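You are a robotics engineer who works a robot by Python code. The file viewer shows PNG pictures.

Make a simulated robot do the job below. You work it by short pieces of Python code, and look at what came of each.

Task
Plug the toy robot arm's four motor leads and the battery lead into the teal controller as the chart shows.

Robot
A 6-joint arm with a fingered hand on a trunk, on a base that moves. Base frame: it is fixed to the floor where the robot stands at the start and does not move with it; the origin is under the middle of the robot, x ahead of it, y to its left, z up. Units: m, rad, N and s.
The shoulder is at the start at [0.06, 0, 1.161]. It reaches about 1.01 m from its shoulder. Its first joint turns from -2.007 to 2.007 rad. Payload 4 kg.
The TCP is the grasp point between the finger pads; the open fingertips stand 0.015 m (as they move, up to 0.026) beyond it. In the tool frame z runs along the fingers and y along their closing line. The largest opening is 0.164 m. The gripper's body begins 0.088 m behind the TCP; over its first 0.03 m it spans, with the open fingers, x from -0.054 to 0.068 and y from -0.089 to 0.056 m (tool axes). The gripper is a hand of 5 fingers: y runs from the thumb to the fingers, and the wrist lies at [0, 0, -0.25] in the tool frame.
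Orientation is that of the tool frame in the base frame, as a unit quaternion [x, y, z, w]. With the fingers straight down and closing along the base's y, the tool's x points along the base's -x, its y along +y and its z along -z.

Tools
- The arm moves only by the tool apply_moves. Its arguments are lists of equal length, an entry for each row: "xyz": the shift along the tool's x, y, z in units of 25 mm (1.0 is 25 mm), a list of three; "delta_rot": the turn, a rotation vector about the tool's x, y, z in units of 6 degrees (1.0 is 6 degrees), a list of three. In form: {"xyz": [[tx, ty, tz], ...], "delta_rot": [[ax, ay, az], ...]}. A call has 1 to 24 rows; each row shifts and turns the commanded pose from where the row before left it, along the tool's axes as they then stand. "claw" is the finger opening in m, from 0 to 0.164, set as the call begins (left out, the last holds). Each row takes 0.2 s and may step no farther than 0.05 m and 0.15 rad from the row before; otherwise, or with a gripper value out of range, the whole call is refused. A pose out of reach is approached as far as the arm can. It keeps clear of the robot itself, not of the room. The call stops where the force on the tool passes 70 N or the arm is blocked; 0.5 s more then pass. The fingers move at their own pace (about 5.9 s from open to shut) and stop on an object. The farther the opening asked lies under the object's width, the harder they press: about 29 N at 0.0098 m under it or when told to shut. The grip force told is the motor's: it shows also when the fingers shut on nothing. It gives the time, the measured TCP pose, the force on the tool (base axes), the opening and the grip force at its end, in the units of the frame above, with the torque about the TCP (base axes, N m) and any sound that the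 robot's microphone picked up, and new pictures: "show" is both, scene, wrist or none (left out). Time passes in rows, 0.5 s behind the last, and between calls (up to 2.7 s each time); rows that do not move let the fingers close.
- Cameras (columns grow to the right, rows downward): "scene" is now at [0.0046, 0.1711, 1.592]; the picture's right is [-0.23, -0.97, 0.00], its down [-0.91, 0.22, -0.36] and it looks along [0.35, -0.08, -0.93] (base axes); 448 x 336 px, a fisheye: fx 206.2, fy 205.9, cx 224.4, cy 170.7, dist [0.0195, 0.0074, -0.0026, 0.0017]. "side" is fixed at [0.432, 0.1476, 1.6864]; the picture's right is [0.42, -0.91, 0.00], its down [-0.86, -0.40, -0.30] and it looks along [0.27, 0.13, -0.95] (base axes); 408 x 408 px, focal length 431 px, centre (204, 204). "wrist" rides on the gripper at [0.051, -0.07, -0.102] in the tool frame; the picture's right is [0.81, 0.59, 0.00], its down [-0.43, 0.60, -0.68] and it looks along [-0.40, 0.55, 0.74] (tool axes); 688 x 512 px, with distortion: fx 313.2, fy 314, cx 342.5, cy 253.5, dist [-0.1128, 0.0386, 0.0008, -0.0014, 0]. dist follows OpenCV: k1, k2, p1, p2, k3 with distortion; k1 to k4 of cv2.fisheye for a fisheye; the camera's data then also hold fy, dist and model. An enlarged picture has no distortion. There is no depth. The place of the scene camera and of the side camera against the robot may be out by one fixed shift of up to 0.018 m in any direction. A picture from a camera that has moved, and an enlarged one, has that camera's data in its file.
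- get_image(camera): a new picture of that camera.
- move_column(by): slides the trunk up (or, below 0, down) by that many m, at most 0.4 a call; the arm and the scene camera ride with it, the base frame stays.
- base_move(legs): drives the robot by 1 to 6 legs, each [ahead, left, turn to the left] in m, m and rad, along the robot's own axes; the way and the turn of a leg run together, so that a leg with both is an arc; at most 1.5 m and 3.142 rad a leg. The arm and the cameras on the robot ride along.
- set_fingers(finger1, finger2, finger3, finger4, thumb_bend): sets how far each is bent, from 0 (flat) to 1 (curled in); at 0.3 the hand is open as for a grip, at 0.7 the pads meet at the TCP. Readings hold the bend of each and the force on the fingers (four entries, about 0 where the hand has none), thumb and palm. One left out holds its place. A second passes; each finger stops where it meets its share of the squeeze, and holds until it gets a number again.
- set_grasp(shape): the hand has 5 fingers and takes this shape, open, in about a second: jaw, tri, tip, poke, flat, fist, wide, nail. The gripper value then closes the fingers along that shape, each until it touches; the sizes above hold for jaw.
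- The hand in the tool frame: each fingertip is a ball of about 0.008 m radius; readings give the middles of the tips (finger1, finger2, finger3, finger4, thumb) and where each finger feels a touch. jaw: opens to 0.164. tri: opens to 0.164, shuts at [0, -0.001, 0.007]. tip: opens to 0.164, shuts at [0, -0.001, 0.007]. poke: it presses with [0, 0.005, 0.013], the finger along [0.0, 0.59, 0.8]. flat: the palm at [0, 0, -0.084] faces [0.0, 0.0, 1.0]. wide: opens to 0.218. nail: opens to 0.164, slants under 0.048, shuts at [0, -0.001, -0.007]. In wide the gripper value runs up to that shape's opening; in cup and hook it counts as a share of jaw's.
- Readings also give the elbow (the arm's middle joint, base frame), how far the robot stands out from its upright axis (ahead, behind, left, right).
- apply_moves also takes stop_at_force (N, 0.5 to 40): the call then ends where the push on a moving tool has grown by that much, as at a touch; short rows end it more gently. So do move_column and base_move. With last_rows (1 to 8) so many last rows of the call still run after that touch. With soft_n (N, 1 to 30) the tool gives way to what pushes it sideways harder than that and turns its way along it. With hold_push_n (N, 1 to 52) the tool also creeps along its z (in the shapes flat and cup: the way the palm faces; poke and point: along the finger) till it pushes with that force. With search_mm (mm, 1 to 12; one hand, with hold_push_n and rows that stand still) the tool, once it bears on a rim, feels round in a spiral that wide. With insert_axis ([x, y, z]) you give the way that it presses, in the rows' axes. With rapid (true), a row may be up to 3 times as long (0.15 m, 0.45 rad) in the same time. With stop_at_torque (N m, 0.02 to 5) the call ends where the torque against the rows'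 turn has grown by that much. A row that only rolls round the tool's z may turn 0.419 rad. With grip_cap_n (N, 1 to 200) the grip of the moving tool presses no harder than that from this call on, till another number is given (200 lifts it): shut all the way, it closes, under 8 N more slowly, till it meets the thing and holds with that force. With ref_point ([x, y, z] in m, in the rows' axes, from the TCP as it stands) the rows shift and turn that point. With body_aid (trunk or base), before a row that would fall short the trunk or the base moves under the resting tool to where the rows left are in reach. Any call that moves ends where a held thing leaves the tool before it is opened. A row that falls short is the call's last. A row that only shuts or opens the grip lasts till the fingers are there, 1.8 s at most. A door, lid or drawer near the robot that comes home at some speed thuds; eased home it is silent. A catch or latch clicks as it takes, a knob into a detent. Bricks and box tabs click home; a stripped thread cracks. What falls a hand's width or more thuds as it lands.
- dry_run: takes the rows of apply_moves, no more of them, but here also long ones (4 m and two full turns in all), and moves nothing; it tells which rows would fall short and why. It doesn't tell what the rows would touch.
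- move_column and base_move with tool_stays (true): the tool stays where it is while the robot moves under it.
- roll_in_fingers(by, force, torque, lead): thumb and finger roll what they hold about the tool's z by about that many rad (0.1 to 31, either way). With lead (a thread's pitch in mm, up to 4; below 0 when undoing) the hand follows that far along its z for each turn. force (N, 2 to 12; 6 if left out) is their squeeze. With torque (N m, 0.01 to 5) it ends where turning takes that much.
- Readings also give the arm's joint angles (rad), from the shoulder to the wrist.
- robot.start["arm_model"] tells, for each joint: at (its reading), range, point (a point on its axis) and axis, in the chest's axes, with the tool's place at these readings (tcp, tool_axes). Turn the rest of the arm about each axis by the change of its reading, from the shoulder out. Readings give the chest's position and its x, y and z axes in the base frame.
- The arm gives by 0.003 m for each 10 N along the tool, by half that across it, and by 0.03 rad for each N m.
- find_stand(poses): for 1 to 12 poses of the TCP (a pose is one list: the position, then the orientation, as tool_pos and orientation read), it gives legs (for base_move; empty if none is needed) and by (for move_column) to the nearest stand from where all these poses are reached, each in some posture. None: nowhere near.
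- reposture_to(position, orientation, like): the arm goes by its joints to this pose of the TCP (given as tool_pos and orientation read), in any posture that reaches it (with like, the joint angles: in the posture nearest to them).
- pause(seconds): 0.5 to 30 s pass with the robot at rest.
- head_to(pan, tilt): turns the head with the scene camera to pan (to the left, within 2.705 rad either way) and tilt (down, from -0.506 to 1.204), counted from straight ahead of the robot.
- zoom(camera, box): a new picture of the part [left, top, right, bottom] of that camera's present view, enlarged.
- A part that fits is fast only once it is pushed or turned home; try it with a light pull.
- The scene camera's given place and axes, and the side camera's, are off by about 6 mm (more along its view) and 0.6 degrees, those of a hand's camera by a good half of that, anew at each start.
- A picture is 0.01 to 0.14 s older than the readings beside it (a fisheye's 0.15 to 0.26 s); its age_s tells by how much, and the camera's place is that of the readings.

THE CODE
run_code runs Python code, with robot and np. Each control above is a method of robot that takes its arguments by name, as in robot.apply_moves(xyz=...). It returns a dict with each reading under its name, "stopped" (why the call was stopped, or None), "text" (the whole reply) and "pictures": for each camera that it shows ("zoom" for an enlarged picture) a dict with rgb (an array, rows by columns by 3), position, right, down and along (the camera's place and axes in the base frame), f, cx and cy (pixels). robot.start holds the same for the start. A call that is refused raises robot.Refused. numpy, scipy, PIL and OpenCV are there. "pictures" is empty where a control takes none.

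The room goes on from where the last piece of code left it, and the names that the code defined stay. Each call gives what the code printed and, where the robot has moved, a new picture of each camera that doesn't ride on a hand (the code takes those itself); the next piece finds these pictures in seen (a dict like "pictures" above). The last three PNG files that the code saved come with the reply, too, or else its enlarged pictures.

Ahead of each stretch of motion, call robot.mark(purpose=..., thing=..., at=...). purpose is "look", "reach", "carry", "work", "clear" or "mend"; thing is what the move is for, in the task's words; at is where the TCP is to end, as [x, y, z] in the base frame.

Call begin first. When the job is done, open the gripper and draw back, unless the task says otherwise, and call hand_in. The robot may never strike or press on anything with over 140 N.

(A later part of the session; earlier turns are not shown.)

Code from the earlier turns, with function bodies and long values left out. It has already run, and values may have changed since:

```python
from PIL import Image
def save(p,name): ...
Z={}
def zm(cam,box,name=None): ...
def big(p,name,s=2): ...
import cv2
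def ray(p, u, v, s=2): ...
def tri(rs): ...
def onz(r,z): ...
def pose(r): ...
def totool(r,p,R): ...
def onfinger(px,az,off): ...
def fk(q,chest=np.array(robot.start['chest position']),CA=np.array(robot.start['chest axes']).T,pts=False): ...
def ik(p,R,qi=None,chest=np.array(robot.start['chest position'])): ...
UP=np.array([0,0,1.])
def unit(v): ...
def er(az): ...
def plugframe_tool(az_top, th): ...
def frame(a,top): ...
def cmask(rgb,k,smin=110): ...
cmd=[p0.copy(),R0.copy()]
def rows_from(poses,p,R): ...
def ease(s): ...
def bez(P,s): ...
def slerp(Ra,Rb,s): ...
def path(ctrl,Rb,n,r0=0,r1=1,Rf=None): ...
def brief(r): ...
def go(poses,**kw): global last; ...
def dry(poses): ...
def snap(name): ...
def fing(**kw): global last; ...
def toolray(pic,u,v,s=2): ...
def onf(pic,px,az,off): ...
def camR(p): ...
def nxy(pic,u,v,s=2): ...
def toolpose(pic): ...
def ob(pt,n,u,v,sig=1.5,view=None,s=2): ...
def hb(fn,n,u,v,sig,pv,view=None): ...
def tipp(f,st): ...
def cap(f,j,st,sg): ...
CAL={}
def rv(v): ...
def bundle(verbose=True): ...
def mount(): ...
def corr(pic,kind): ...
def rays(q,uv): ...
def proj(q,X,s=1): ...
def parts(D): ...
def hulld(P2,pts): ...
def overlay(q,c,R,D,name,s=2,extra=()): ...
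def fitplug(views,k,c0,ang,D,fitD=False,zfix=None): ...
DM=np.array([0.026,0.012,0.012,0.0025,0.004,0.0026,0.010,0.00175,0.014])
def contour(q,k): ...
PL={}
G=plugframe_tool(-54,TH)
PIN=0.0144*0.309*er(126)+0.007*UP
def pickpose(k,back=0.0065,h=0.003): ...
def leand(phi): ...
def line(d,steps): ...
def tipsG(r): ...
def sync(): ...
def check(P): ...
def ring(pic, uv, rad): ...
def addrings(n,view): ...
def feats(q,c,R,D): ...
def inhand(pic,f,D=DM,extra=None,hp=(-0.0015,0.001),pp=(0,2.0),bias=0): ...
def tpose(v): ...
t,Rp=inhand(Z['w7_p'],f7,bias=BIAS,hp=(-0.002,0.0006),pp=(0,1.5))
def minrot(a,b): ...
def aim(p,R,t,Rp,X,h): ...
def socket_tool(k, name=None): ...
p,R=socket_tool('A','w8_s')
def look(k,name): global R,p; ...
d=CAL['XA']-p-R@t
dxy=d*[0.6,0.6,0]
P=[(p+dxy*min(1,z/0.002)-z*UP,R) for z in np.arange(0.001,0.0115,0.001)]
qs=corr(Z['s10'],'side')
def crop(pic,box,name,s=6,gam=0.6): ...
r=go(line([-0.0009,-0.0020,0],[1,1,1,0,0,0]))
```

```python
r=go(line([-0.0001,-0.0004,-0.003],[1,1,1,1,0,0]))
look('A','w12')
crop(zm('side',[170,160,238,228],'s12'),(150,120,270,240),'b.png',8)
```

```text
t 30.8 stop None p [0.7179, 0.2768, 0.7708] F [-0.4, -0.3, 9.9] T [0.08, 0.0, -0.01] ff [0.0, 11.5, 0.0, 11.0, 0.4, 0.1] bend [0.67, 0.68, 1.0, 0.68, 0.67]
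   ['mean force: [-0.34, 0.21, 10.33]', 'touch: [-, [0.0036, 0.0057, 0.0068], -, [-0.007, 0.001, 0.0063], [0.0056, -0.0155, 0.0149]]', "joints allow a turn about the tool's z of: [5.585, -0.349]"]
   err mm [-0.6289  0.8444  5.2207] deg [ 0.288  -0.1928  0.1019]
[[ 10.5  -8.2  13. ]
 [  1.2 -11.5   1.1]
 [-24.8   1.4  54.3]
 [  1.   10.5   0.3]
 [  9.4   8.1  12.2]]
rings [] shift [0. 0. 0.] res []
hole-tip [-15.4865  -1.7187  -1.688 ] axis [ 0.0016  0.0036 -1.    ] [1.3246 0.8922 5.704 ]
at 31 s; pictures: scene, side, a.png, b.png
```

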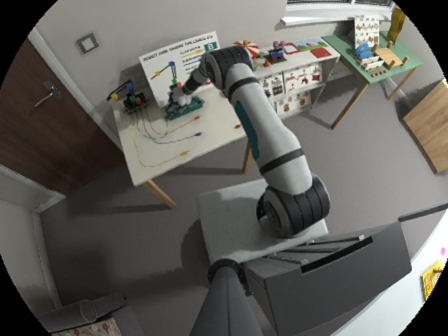

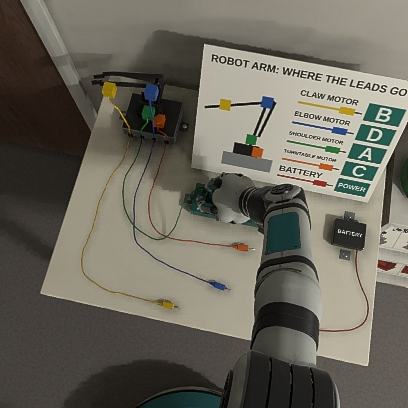

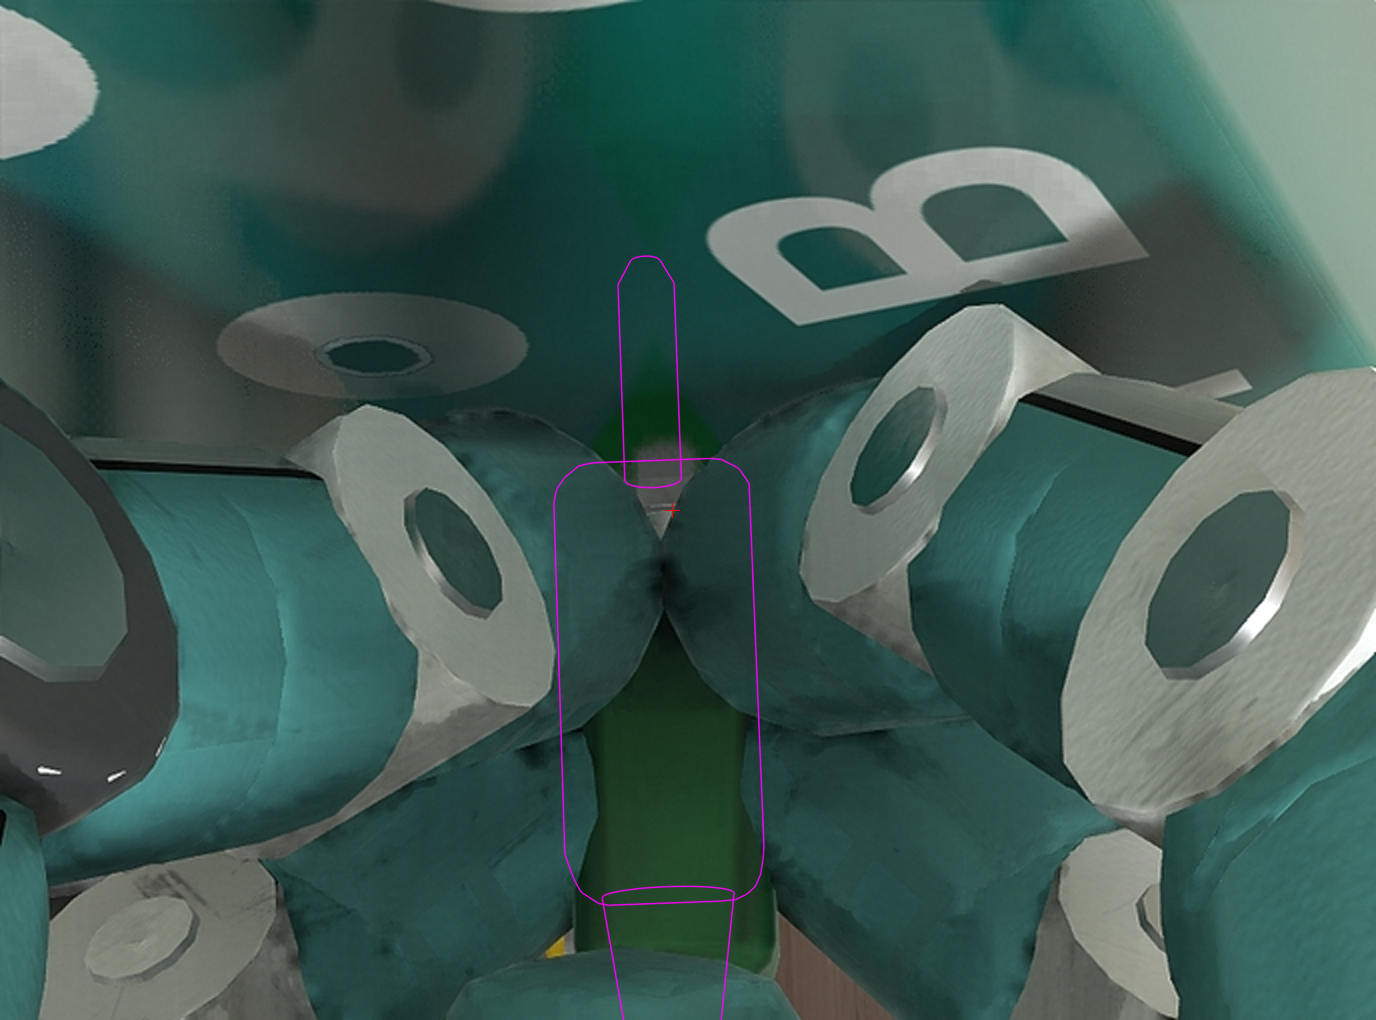

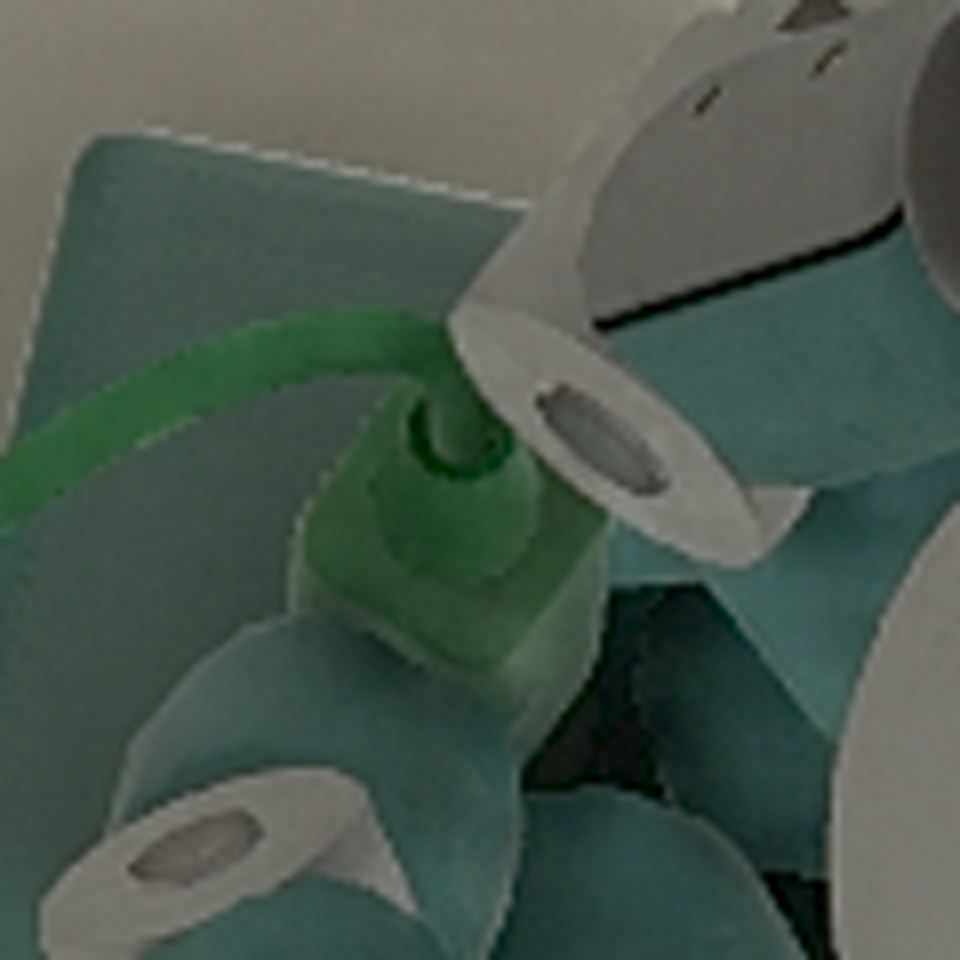

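```python
robot.mark(purpose='work',thing='green plug: press home in socket A',at=(cmd[0]+0.02*UP).tolist())
r=go(line([0.0004,0.0012,0.0045],[1,1]))
r=fing(finger2=0.645,finger4=0.645,finger1=0.64,thumb_bend=0.64)
sync();print('pinch rel socket',(cmd[0]+cmd[1]@PIN-CAL['XA'])@(cmd[1]@G)*1000)
Ri=frame(-UP,leand(65))@G.T
PB=PIN+G@[0.002,0,0.002]
p2=CAL['XA']+(0.031+0.009)*UP-Ri@PB
r=go(path([cmd[0]+0.014*UP,p2],Ri,5,0.3,1))
p,R=socket_tool('A');print('PB rel socket',(p+R@PB-CAL['XA'])@(R@G)*1000)
q=corr(zm('wrist',[255,130,425,290],'w13'),'t')
overlay(q,R.T@(CAL['XA']+0.018*UP-p),R.T@frame(-UP,leand(65)),DM,'a.png',extra=[PB])
big(zm('side',[170,160,238,228],'s13'),'b.png')
```

```text
t 31.5 stop None p [0.7183, 0.2776, 0.7728] F [1.4, 0.4, 4.5] T [0.06, -0.03, 0.01] ff [0.0, 9.7, 0.0, 10.2, 0.0, 0.1] bend [0.67, 0.68, 1.0, 0.68, 0.67]
   ['touch: [-, [0.004, 0.0044, 0.0067], -, [-0.0057, -0.0011, 0.0065], -]', "joints allow a turn about the tool's z of: [5.585, -0.349]"]
   err mm [-0.6289  0.4444  2.7207] deg [ 0.1455 -0.2005  0.066 ]
t 32.4 stop None p [0.7182, 0.2799, 0.7736] F [0.5, 1.5, 6.9] T [-0.05, 0.05, 0.01] ff [2.9, 0.1, 0.0, 0.0, 3.6, 0.1] bend [0.64, 0.64, 1.0, 0.64, 0.63]
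   ['mean force: [0.18, 0.5, 4.65]', 'touch: [[0.0251, -0.0107, 0.0114], -, -, -, [0.0049, -0.02, 0.0138]]']
   tips [[20.9, -4.4, 6.2], [13.2, 15.4, 7.4], [11.4, -18.0, -46.9], [-19.9, -6.3, 6.5], [0.3, -18.8, 4.6]] gf 3.3 w 0.01
pinch rel socket [-21.6323  -1.0046   0.573 ]
t 33.5 stop stopped in row 4: the held thing left the tool; the commanded pose is now the measured one p [0.7198, 0.2811, 0.7888] F [0.7, -0.1, 0.2] T [-0.02, -0.03, -0.01] ff [0.0, 0.0, 0.1, 0.1, 0.0, 0.0] bend [0.64, 0.64, 1.0, 0.64, 0.64]
   ["joints allow a turn about the tool's z of: [5.585, -0.349]", 'stopped in row 4: the held thing left the tool; the commanded pose is now the measured one']
   err mm [0. 0. 0.] deg [0. 0. 0.]
rings ['C'] shift [-0.67  0.91  0.61] res [-0.1 -0.1]
PB rel socket [-32.975   -0.5005   0.8542]
at 33 s; pictures: scene, side, a.png, b.png
```

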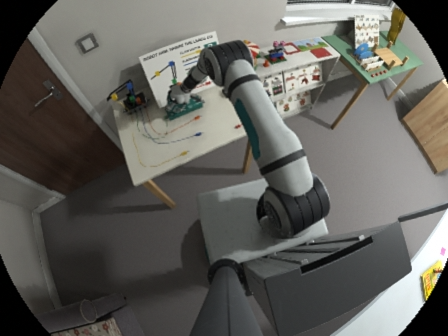

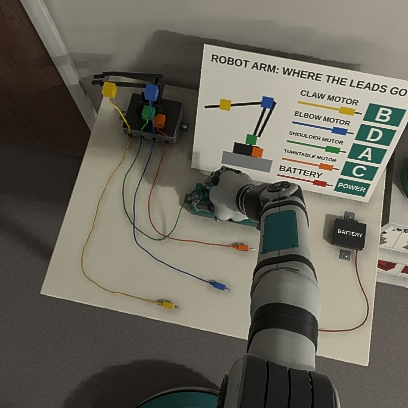

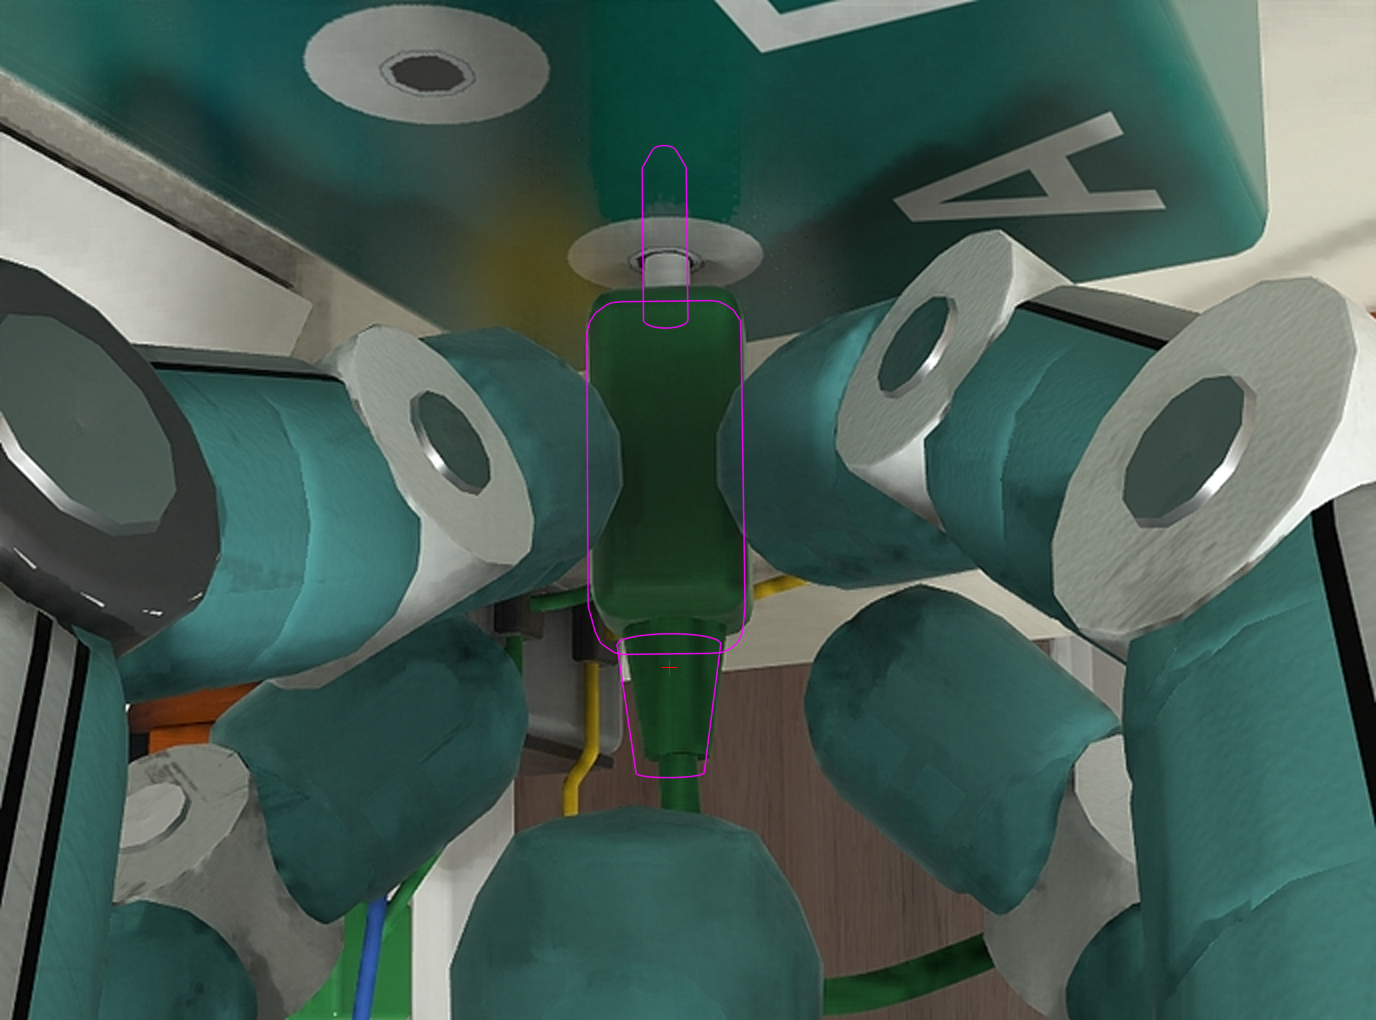

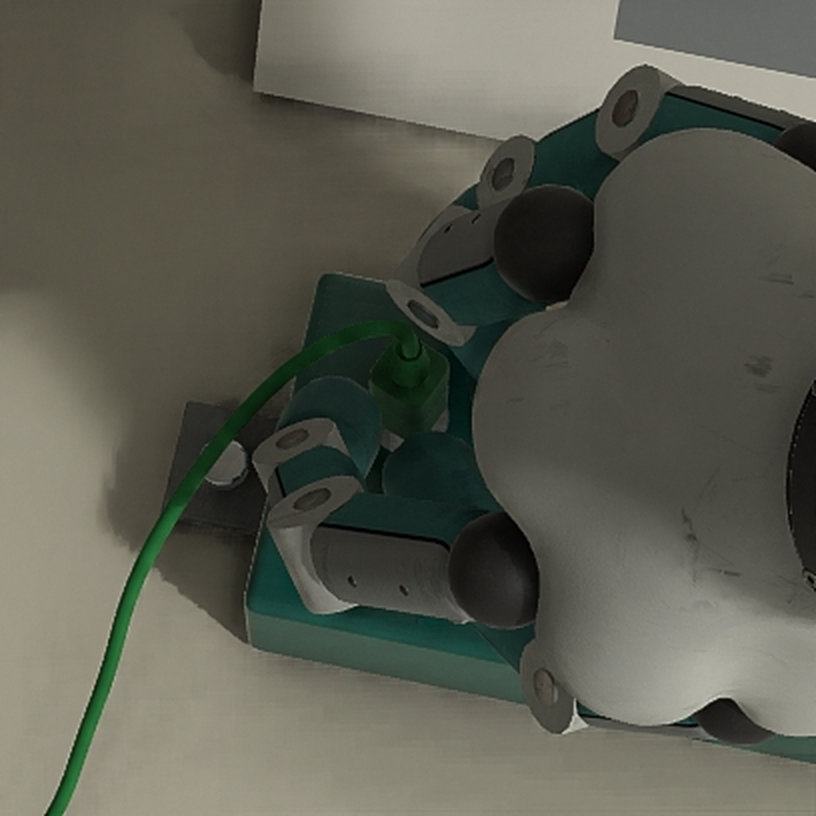

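```python
cmd[0],cmd[1]=p,R
p2=CAL['XA']+0.0385*UP-Ri@PB
r=go(path([p2],Ri,2))
r=fing(finger2=0.76,finger4=0.76)
print(tipsG(r))
def look2(k,name,gap,phi=65):
    global p,R
    D=DR if k=='P' else DM
    p,R=socket_tool(k);print('PB rel socket',(p+R@PB-CAL['X'+k])@(R@G)*1000)
    q=corr(zm('wrist',[255,130,425,290],name),'t')
    overlay(q,R.T@(CAL['X'+k]+(D[0]/2+gap)*UP-p),R.T@frame(-UP,leand(phi)),D,'a.png',extra=[PB])
look2('A','w14',0.004)
big(zm('side',[170,160,238,228],'s14'),'b.png')
```

```text
t 34.5 stop None p [0.7185, 0.2821, 0.7937] F [-0.2, -0.4, 0.1] T [0.03, 0.0, 0.0] ff [0.0, 0.0, 0.1, 0.0, 0.1, 0.1] bend [0.64, 0.64, 1.0, 0.64, 0.64]
   ["joints allow a turn about the tool's z of: [5.585, -0.349]"]
   err mm [-1.2515 -0.1158  1.1499] deg [ 0.0958 -0.2114 -0.0496]
t 35.4 stop None p [0.7194, 0.2821, 0.7963] F [0.2, -0.5, 2.7] T [-0.01, 0.01, 0.03] ff [0.0, 5.1, 0.0, 4.1, 0.1, 0.0] bend [0.64, 0.71, 1.0, 0.71, 0.64]
   ['mean force: [-0.37, 0.27, 0.65]', 'touch: [-, [0.0014, 0.0012, 0.0063], -, [-0.0017, -0.0024, 0.0064], -]']
   tips [[19.6, -5.8, 7.2], [5.2, 5.1, 3.7], [11.4, -18.0, -46.9], [-7.7, -4.2, 4.3], [0.5, -19.8, 5.5]] gf 5.1 w 0.0086
[[ 13.4 -12.4  15.7]
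 [ -0.4  -7.2   4.7]
 [-24.8   1.4  54.3]
 [  0.1   8.7   4.3]
 [ 12.2  11.2  16.9]]
rings ['C'] shift [ 1.11 -0.05  0.74] res [ 0.1 -0.1]
PB rel socket [-39.646   -0.0858  -0.9738]
at 35 s; pictures: scene, side, a.png, b.png
```

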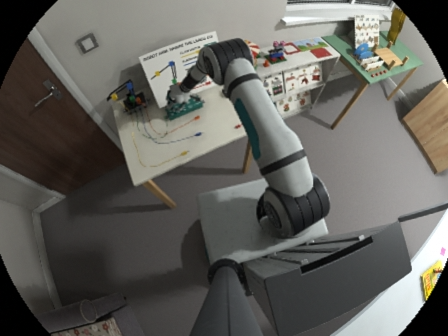

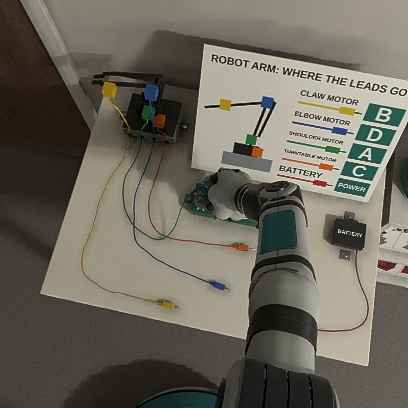

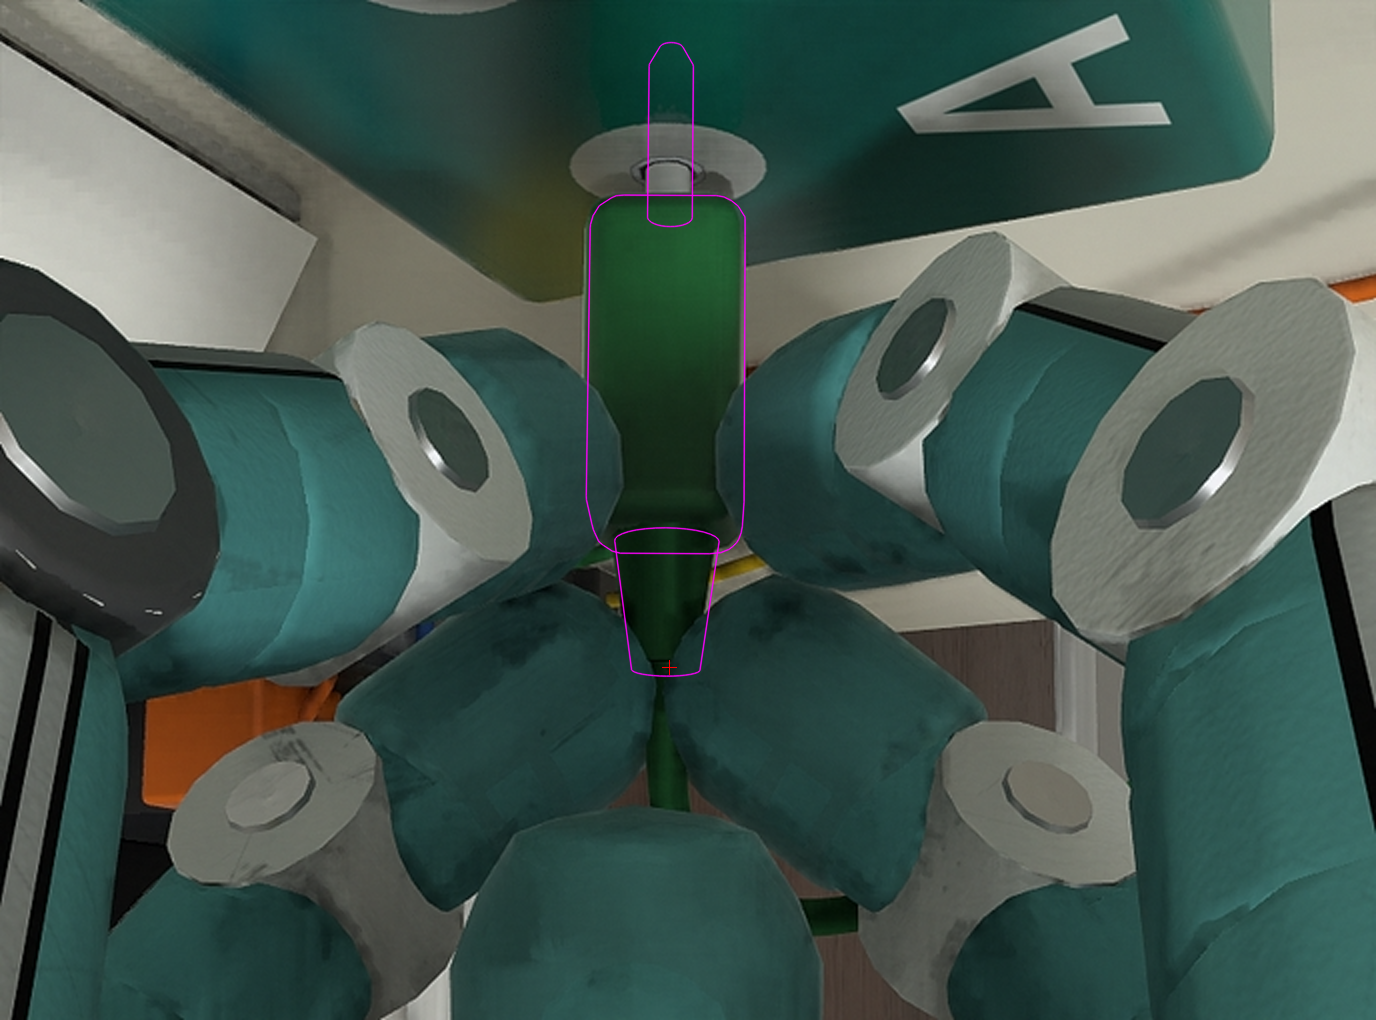

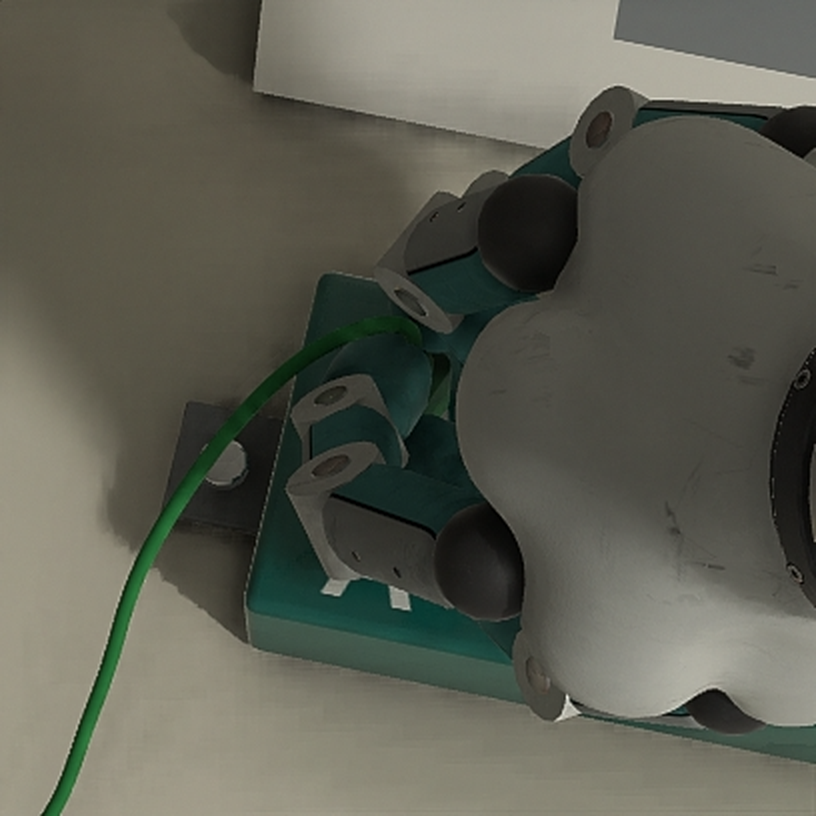

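```python
cmd[0],cmd[1]=p,R
ld=leand(65)
P=[(p-z*UP+ld*0.2*max(0,z-0.003),R) for z in np.arange(0.0015,0.0185,0.0015)]
r=go(P,stop_at_force=20)
print(tipsG(r))
look2('A','w15',0.0)
big(zm('side',[170,160,238,228],'s15'),'b.png')
```

```text
t 38.2 stop None p [0.7189, 0.2785, 0.7817] F [-2.8, 0.7, 15.1] T [0.11, 0.03, 0.04] ff [0.0, 13.9, 0.1, 9.3, 0.1, 0.0] bend [0.64, 0.7, 1.0, 0.7, 0.64]
   ['touch: [-, [-0.0002, 0.0062, 0.0074], -, [-0.0057, 0.0013, 0.0059], -]', "joints allow a turn about the tool's z of: [5.585, -0.349]", 'heard: snap']
   err mm [-0.0991 -1.6495  6.0221] deg [ 0.3932 -0.0751  0.0772]
[[ 13.4 -12.4  15.7]
 [ -2.6  -7.9  -0.2]
 [-24.8   1.4  54.3]
 [ -2.    9.    1.8]
 [ 12.2  11.2  16.9]]
rings ['C'] shift [-0.58  0.67  0.46] res [-0.1 -0. ]
PB rel socket [-26.5535   2.0051   0.6719]
at 38 s; pictures: scene, side, a.png, b.png
```

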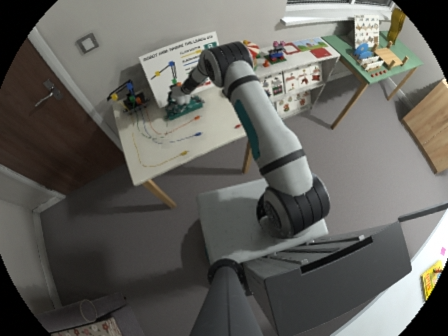

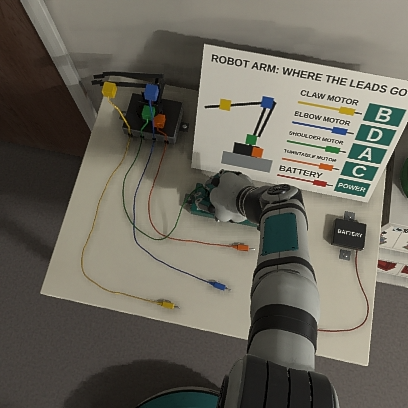

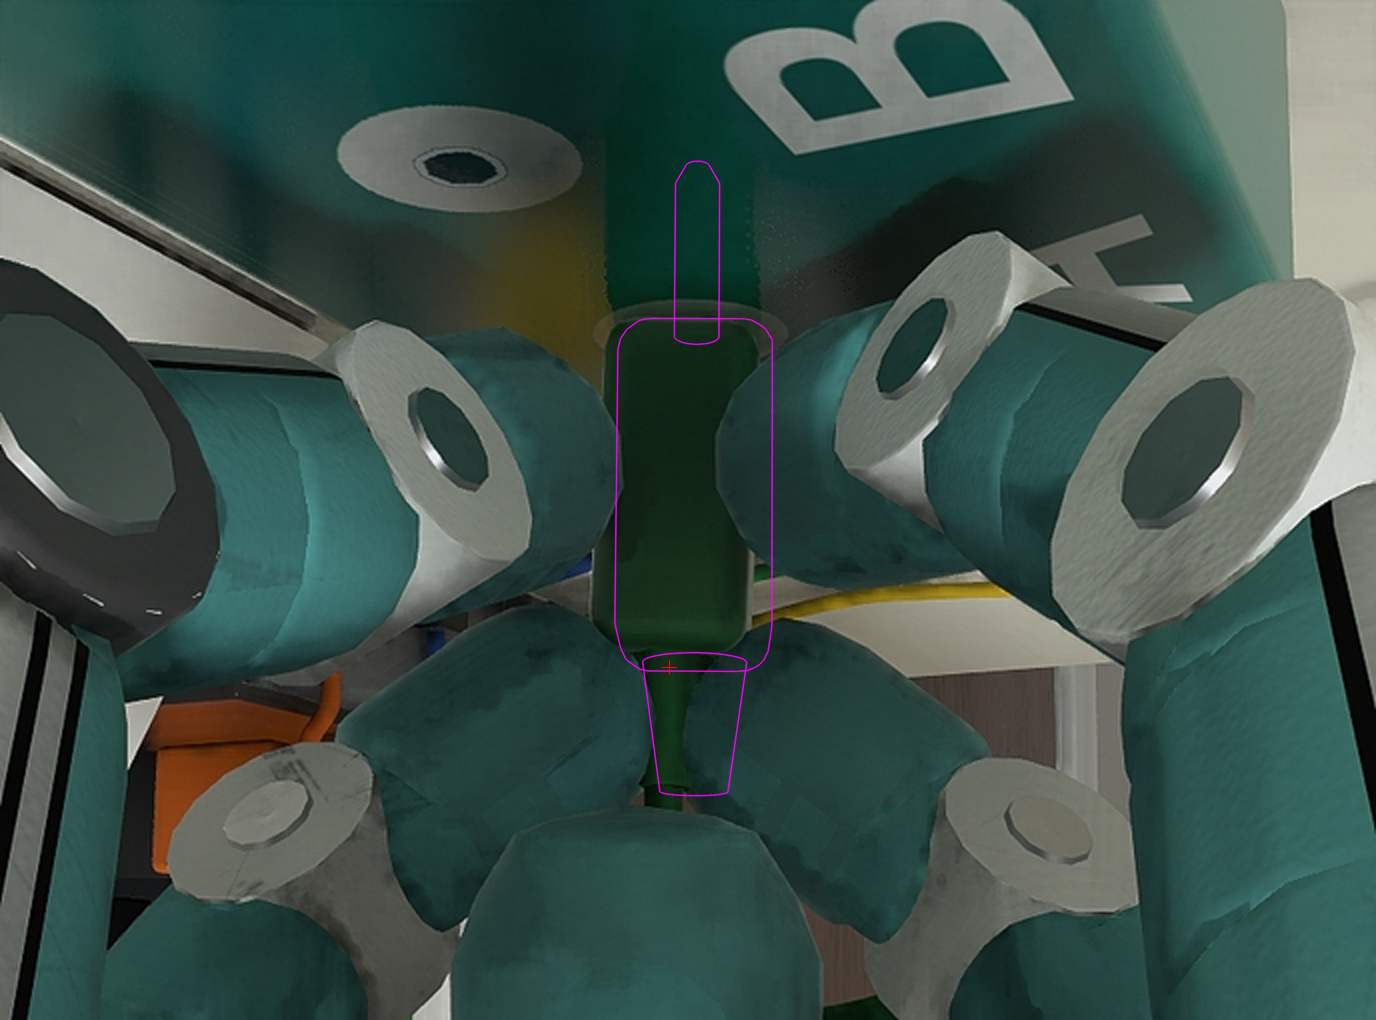

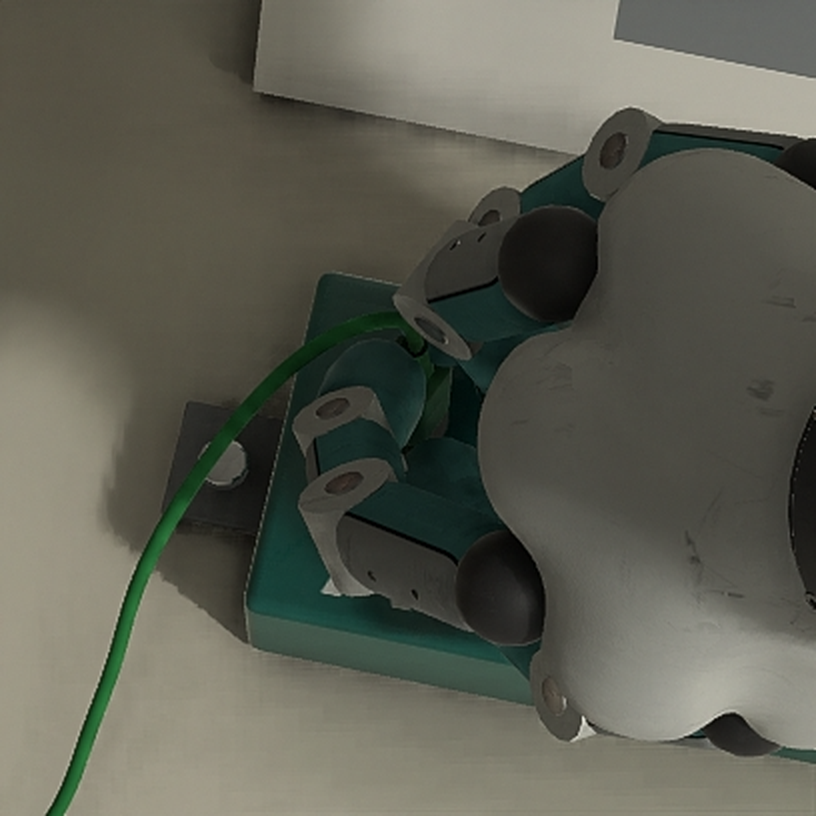

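```python
robot.mark(purpose='work',thing='green plug: light pull check',at=(cmd[0]+0.012*UP).tolist())
r=go(line(0.012*UP-ld*0.0024+[-0.001,0,0],[3,3,2,2,1,1,0,0,0]))
print(tipsG(r))
look2('A','w16',0.0)
```

```text
t 40.7 stop None p [0.7173, 0.2821, 0.7885] F [0.2, 2.3, 0.2] T [-0.03, -0.02, -0.01] ff [0.1, 5.0, 0.0, 5.3, 0.0, 0.0] bend [0.64, 0.71, 1.0, 0.7, 0.64]
   ['mean force: [0.35, 1.3, 0.08]', 'touch: [-, [0.0004, 0.0014, 0.005], -, [-0.0029, -0.0023, 0.005], -]', "joints allow a turn about the tool's z of: [5.585, -0.349]"]
   err mm [-1.1956 -0.3975  0.8221] deg [-0.0392  0.1007  0.0552]
[[ 13.4 -12.4  15.7]
 [  0.8  -7.5   4.1]
 [-24.8   1.4  54.3]
 [  1.1  10.    4.1]
 [ 12.2  11.2  16.9]]
rings ['C'] shift [0.12 0.42 0.61] res [ 0.  -0.1]
PB rel socket [-33.1362  -1.0243  -0.107 ]
at 41 s; pictures: scene, side, a.png
```

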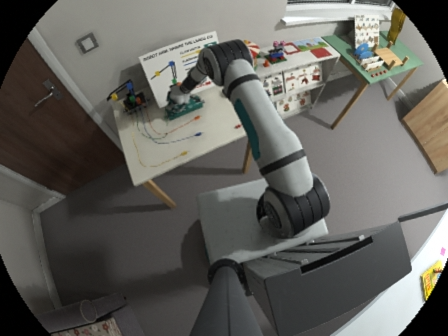

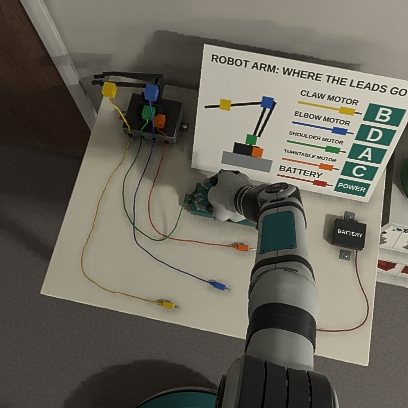

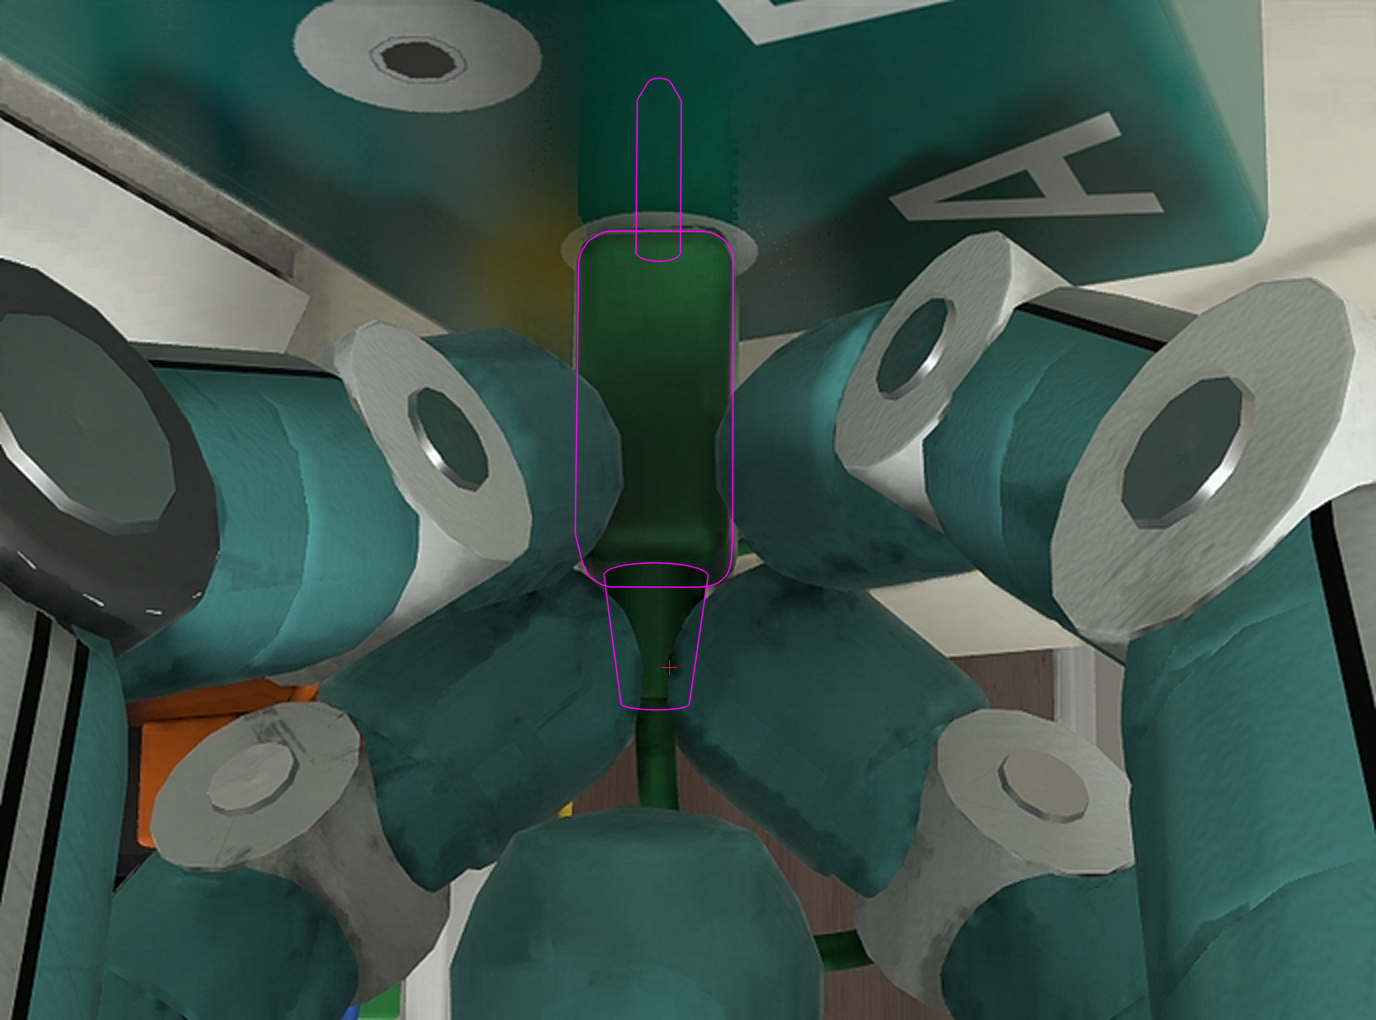

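```python
r=go(line(0.0032*UP-ld*0.001,[1,1,1,0,0,0]))
print(tipsG(r))
look2('A','w17',0.0)
big(zm('side',[40,120,290,370],'s17'),'b.png')
```

```text
t 42.0 stop None p [0.7174, 0.2828, 0.789] F [0.8, -0.9, 0.1] T [-0.05, -0.02, 0.01] ff [0.1, 4.7, 0.0, 4.8, 0.0, 0.1] bend [0.64, 0.71, 1.0, 0.7, 0.64]
   ['mean force: [0.34, 0.52, -0.28]', 'touch: [-, [0.0014, 0.0009, 0.0053], -, [-0.0031, -0.0033, 0.0049], -]', "joints allow a turn about the tool's z of: [5.585, -0.349]"]
   err mm [-1.3025 -0.6759 -1.878 ] deg [-0.0616  0.2059  0.0911]
[[ 13.4 -12.4  15.7]
 [  0.8  -7.7   5. ]
 [-24.8   1.4  54.3]
 [  0.1  10.5   5.6]
 [ 12.2  11.2  16.9]]
rings ['C'] shift [-0.17 -0.6  -0.84] res [-0.   0.1]
PB rel socket [-34.9335  -1.239   -0.5162]
at 42 s; pictures: scene, side, a.png, b.png
```

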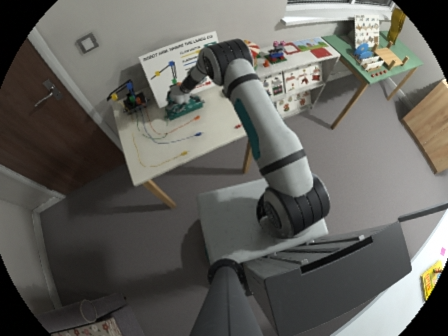

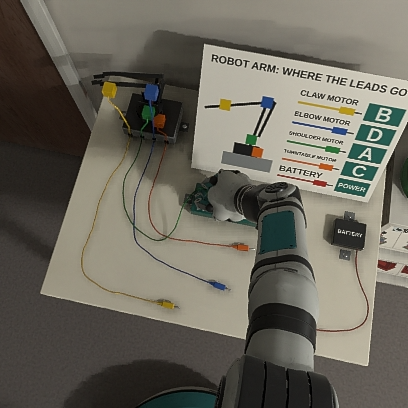

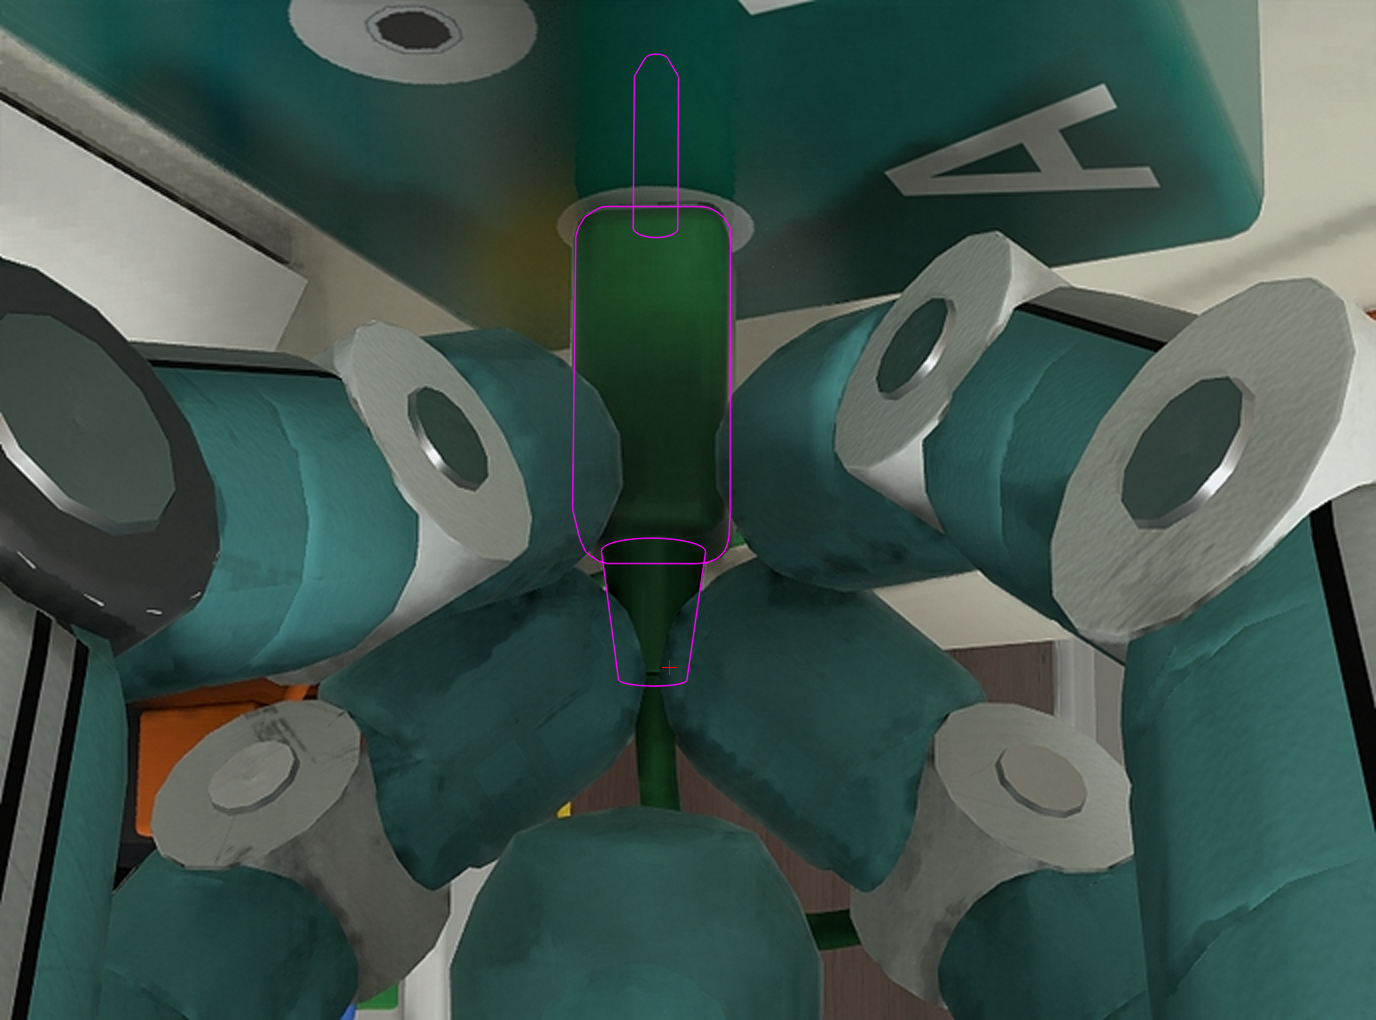

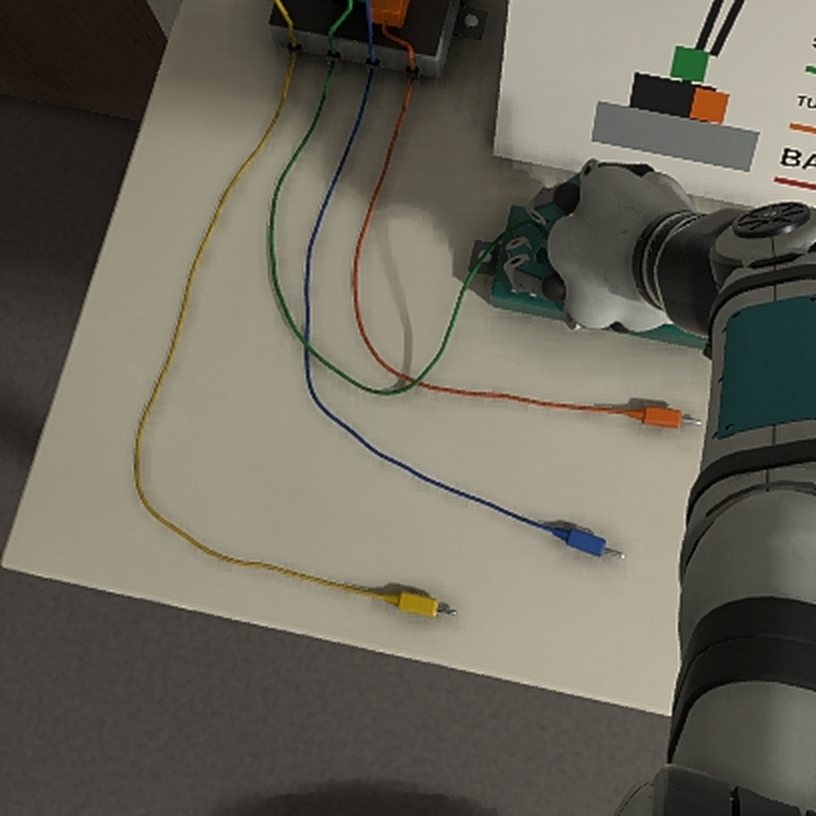

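```python
def locate(k,c0,a0):
    uv=proj(corr(robot.start['pictures']['side'],'side'),c0)[0];x,y=int(uv[0]),int(uv[1])
    q=corr(zm('side',[x-34,y-34,x+34,y+34]),'side');D=DR if k=='r' else DM
    c0=np.r_[c0[:2],0.7253]
    c,a,_=fitplug([q],k,c0,a0,D);PL[k]=(c,a);overlay(q,c,frame(er(a),UP),D,'c.png')
locate('y',*PL['y'])
pk,Rk=pickpose('y',back=0.0055,h=0.0042)
robot.mark(purpose='clear',thing='green plug',at=(cmd[0]+0.03*UP+0.025*ld).tolist())
r=fing(finger2=0.64,finger4=0.64,finger1=0.65,thumb_bend=0.65)
sync()
robot.mark(purpose='reach',thing='yellow claw motor lead plug',at=pk.tolist())
P=path([cmd[0]+0.07*UP+0.06*ld,[0.58,0.22,0.90],pk+0.10*UP,pk+0.012*UP],Rk,23,0.08,0.95)
check(P[::2])
xyz,rot=rows_from(P,*cmd);print(np.radians(max(np.linalg.norm(rot,axis=1))*6))
```

```text
y [467.6 255.2 725.3] -77.0 [] rms 0.44
t 44.0 stop None p [0.7187, 0.2835, 0.7902] F [-1.3, 0.2, -0.3] T [0.01, 0.0, 0.02] ff [0.0, 0.0, 0.1, 0.1, 0.0, 0.0] bend [0.65, 0.64, 1.0, 0.64, 0.66]
   ['mean force: [0.12, -0.22, -0.07]']
   tips [[17.1, -6.3, 6.8], [13.9, 16.2, 5.0], [11.4, -18.0, -46.9], [-20.2, -9.7, 4.4], [-0.4, -19.9, 7.6]] gf 0.0 w 0.0079
[0.719 0.282 0.792] [-0.2   1.18  1.24  1.08  0.73 -2.63] 0.0 chart 0.071 low 0.784
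[0.715 0.273 0.803] [-0.18  1.14  1.28  1.08  0.74 -2.64] 0.0 chart 0.081 low 0.795
[0.704 0.26  0.821] [-0.19  1.06  1.36  0.97  0.71 -2.58] 0.0 chart 0.102 low 0.817
[0.68  0.247 0.841] [-0.23  0.94  1.46  0.69  0.64 -2.37] 0.0 chart 0.133 low 0.845
[0.643 0.239 0.855] [-0.32  0.83  1.57  0.33  0.6  -2.06] 0.0 chart 0.172 low 0.869
[0.597 0.238 0.859] [-0.43  0.77  1.66 -0.07  0.63 -1.69] 0.0 chart 0.21 low 0.882
[0.55  0.243 0.85 ] [-0.57  0.77  1.7  -0.37  0.74 -1.38] 0.0 chart 0.241 low 0.864
[0.51 0.25 0.83] [-0.71  0.86  1.68 -0.55  0.9  -1.19] 0.0 chart 0.26 low 0.831
[0.483 0.257 0.803] [-0.81  0.99  1.59 -0.63  1.06 -1.09] 0.0 chart 0.264 low 0.791
[0.47  0.262 0.777] [-0.87  1.13  1.48 -0.68  1.2  -1.06] 0.0 chart 0.258 low 0.755
[0.466 0.263 0.757] [-0.89  1.21  1.41 -0.69  1.24 -1.05] 0.0 chart 0.25 low 0.732
[0.466 0.263 0.749] [-0.89  1.23  1.4  -0.69  1.24 -1.05] 0.0 chart 0.247 low 0.725
0.12113852220793123
at 44 s; pictures: scene, side, c.png
```

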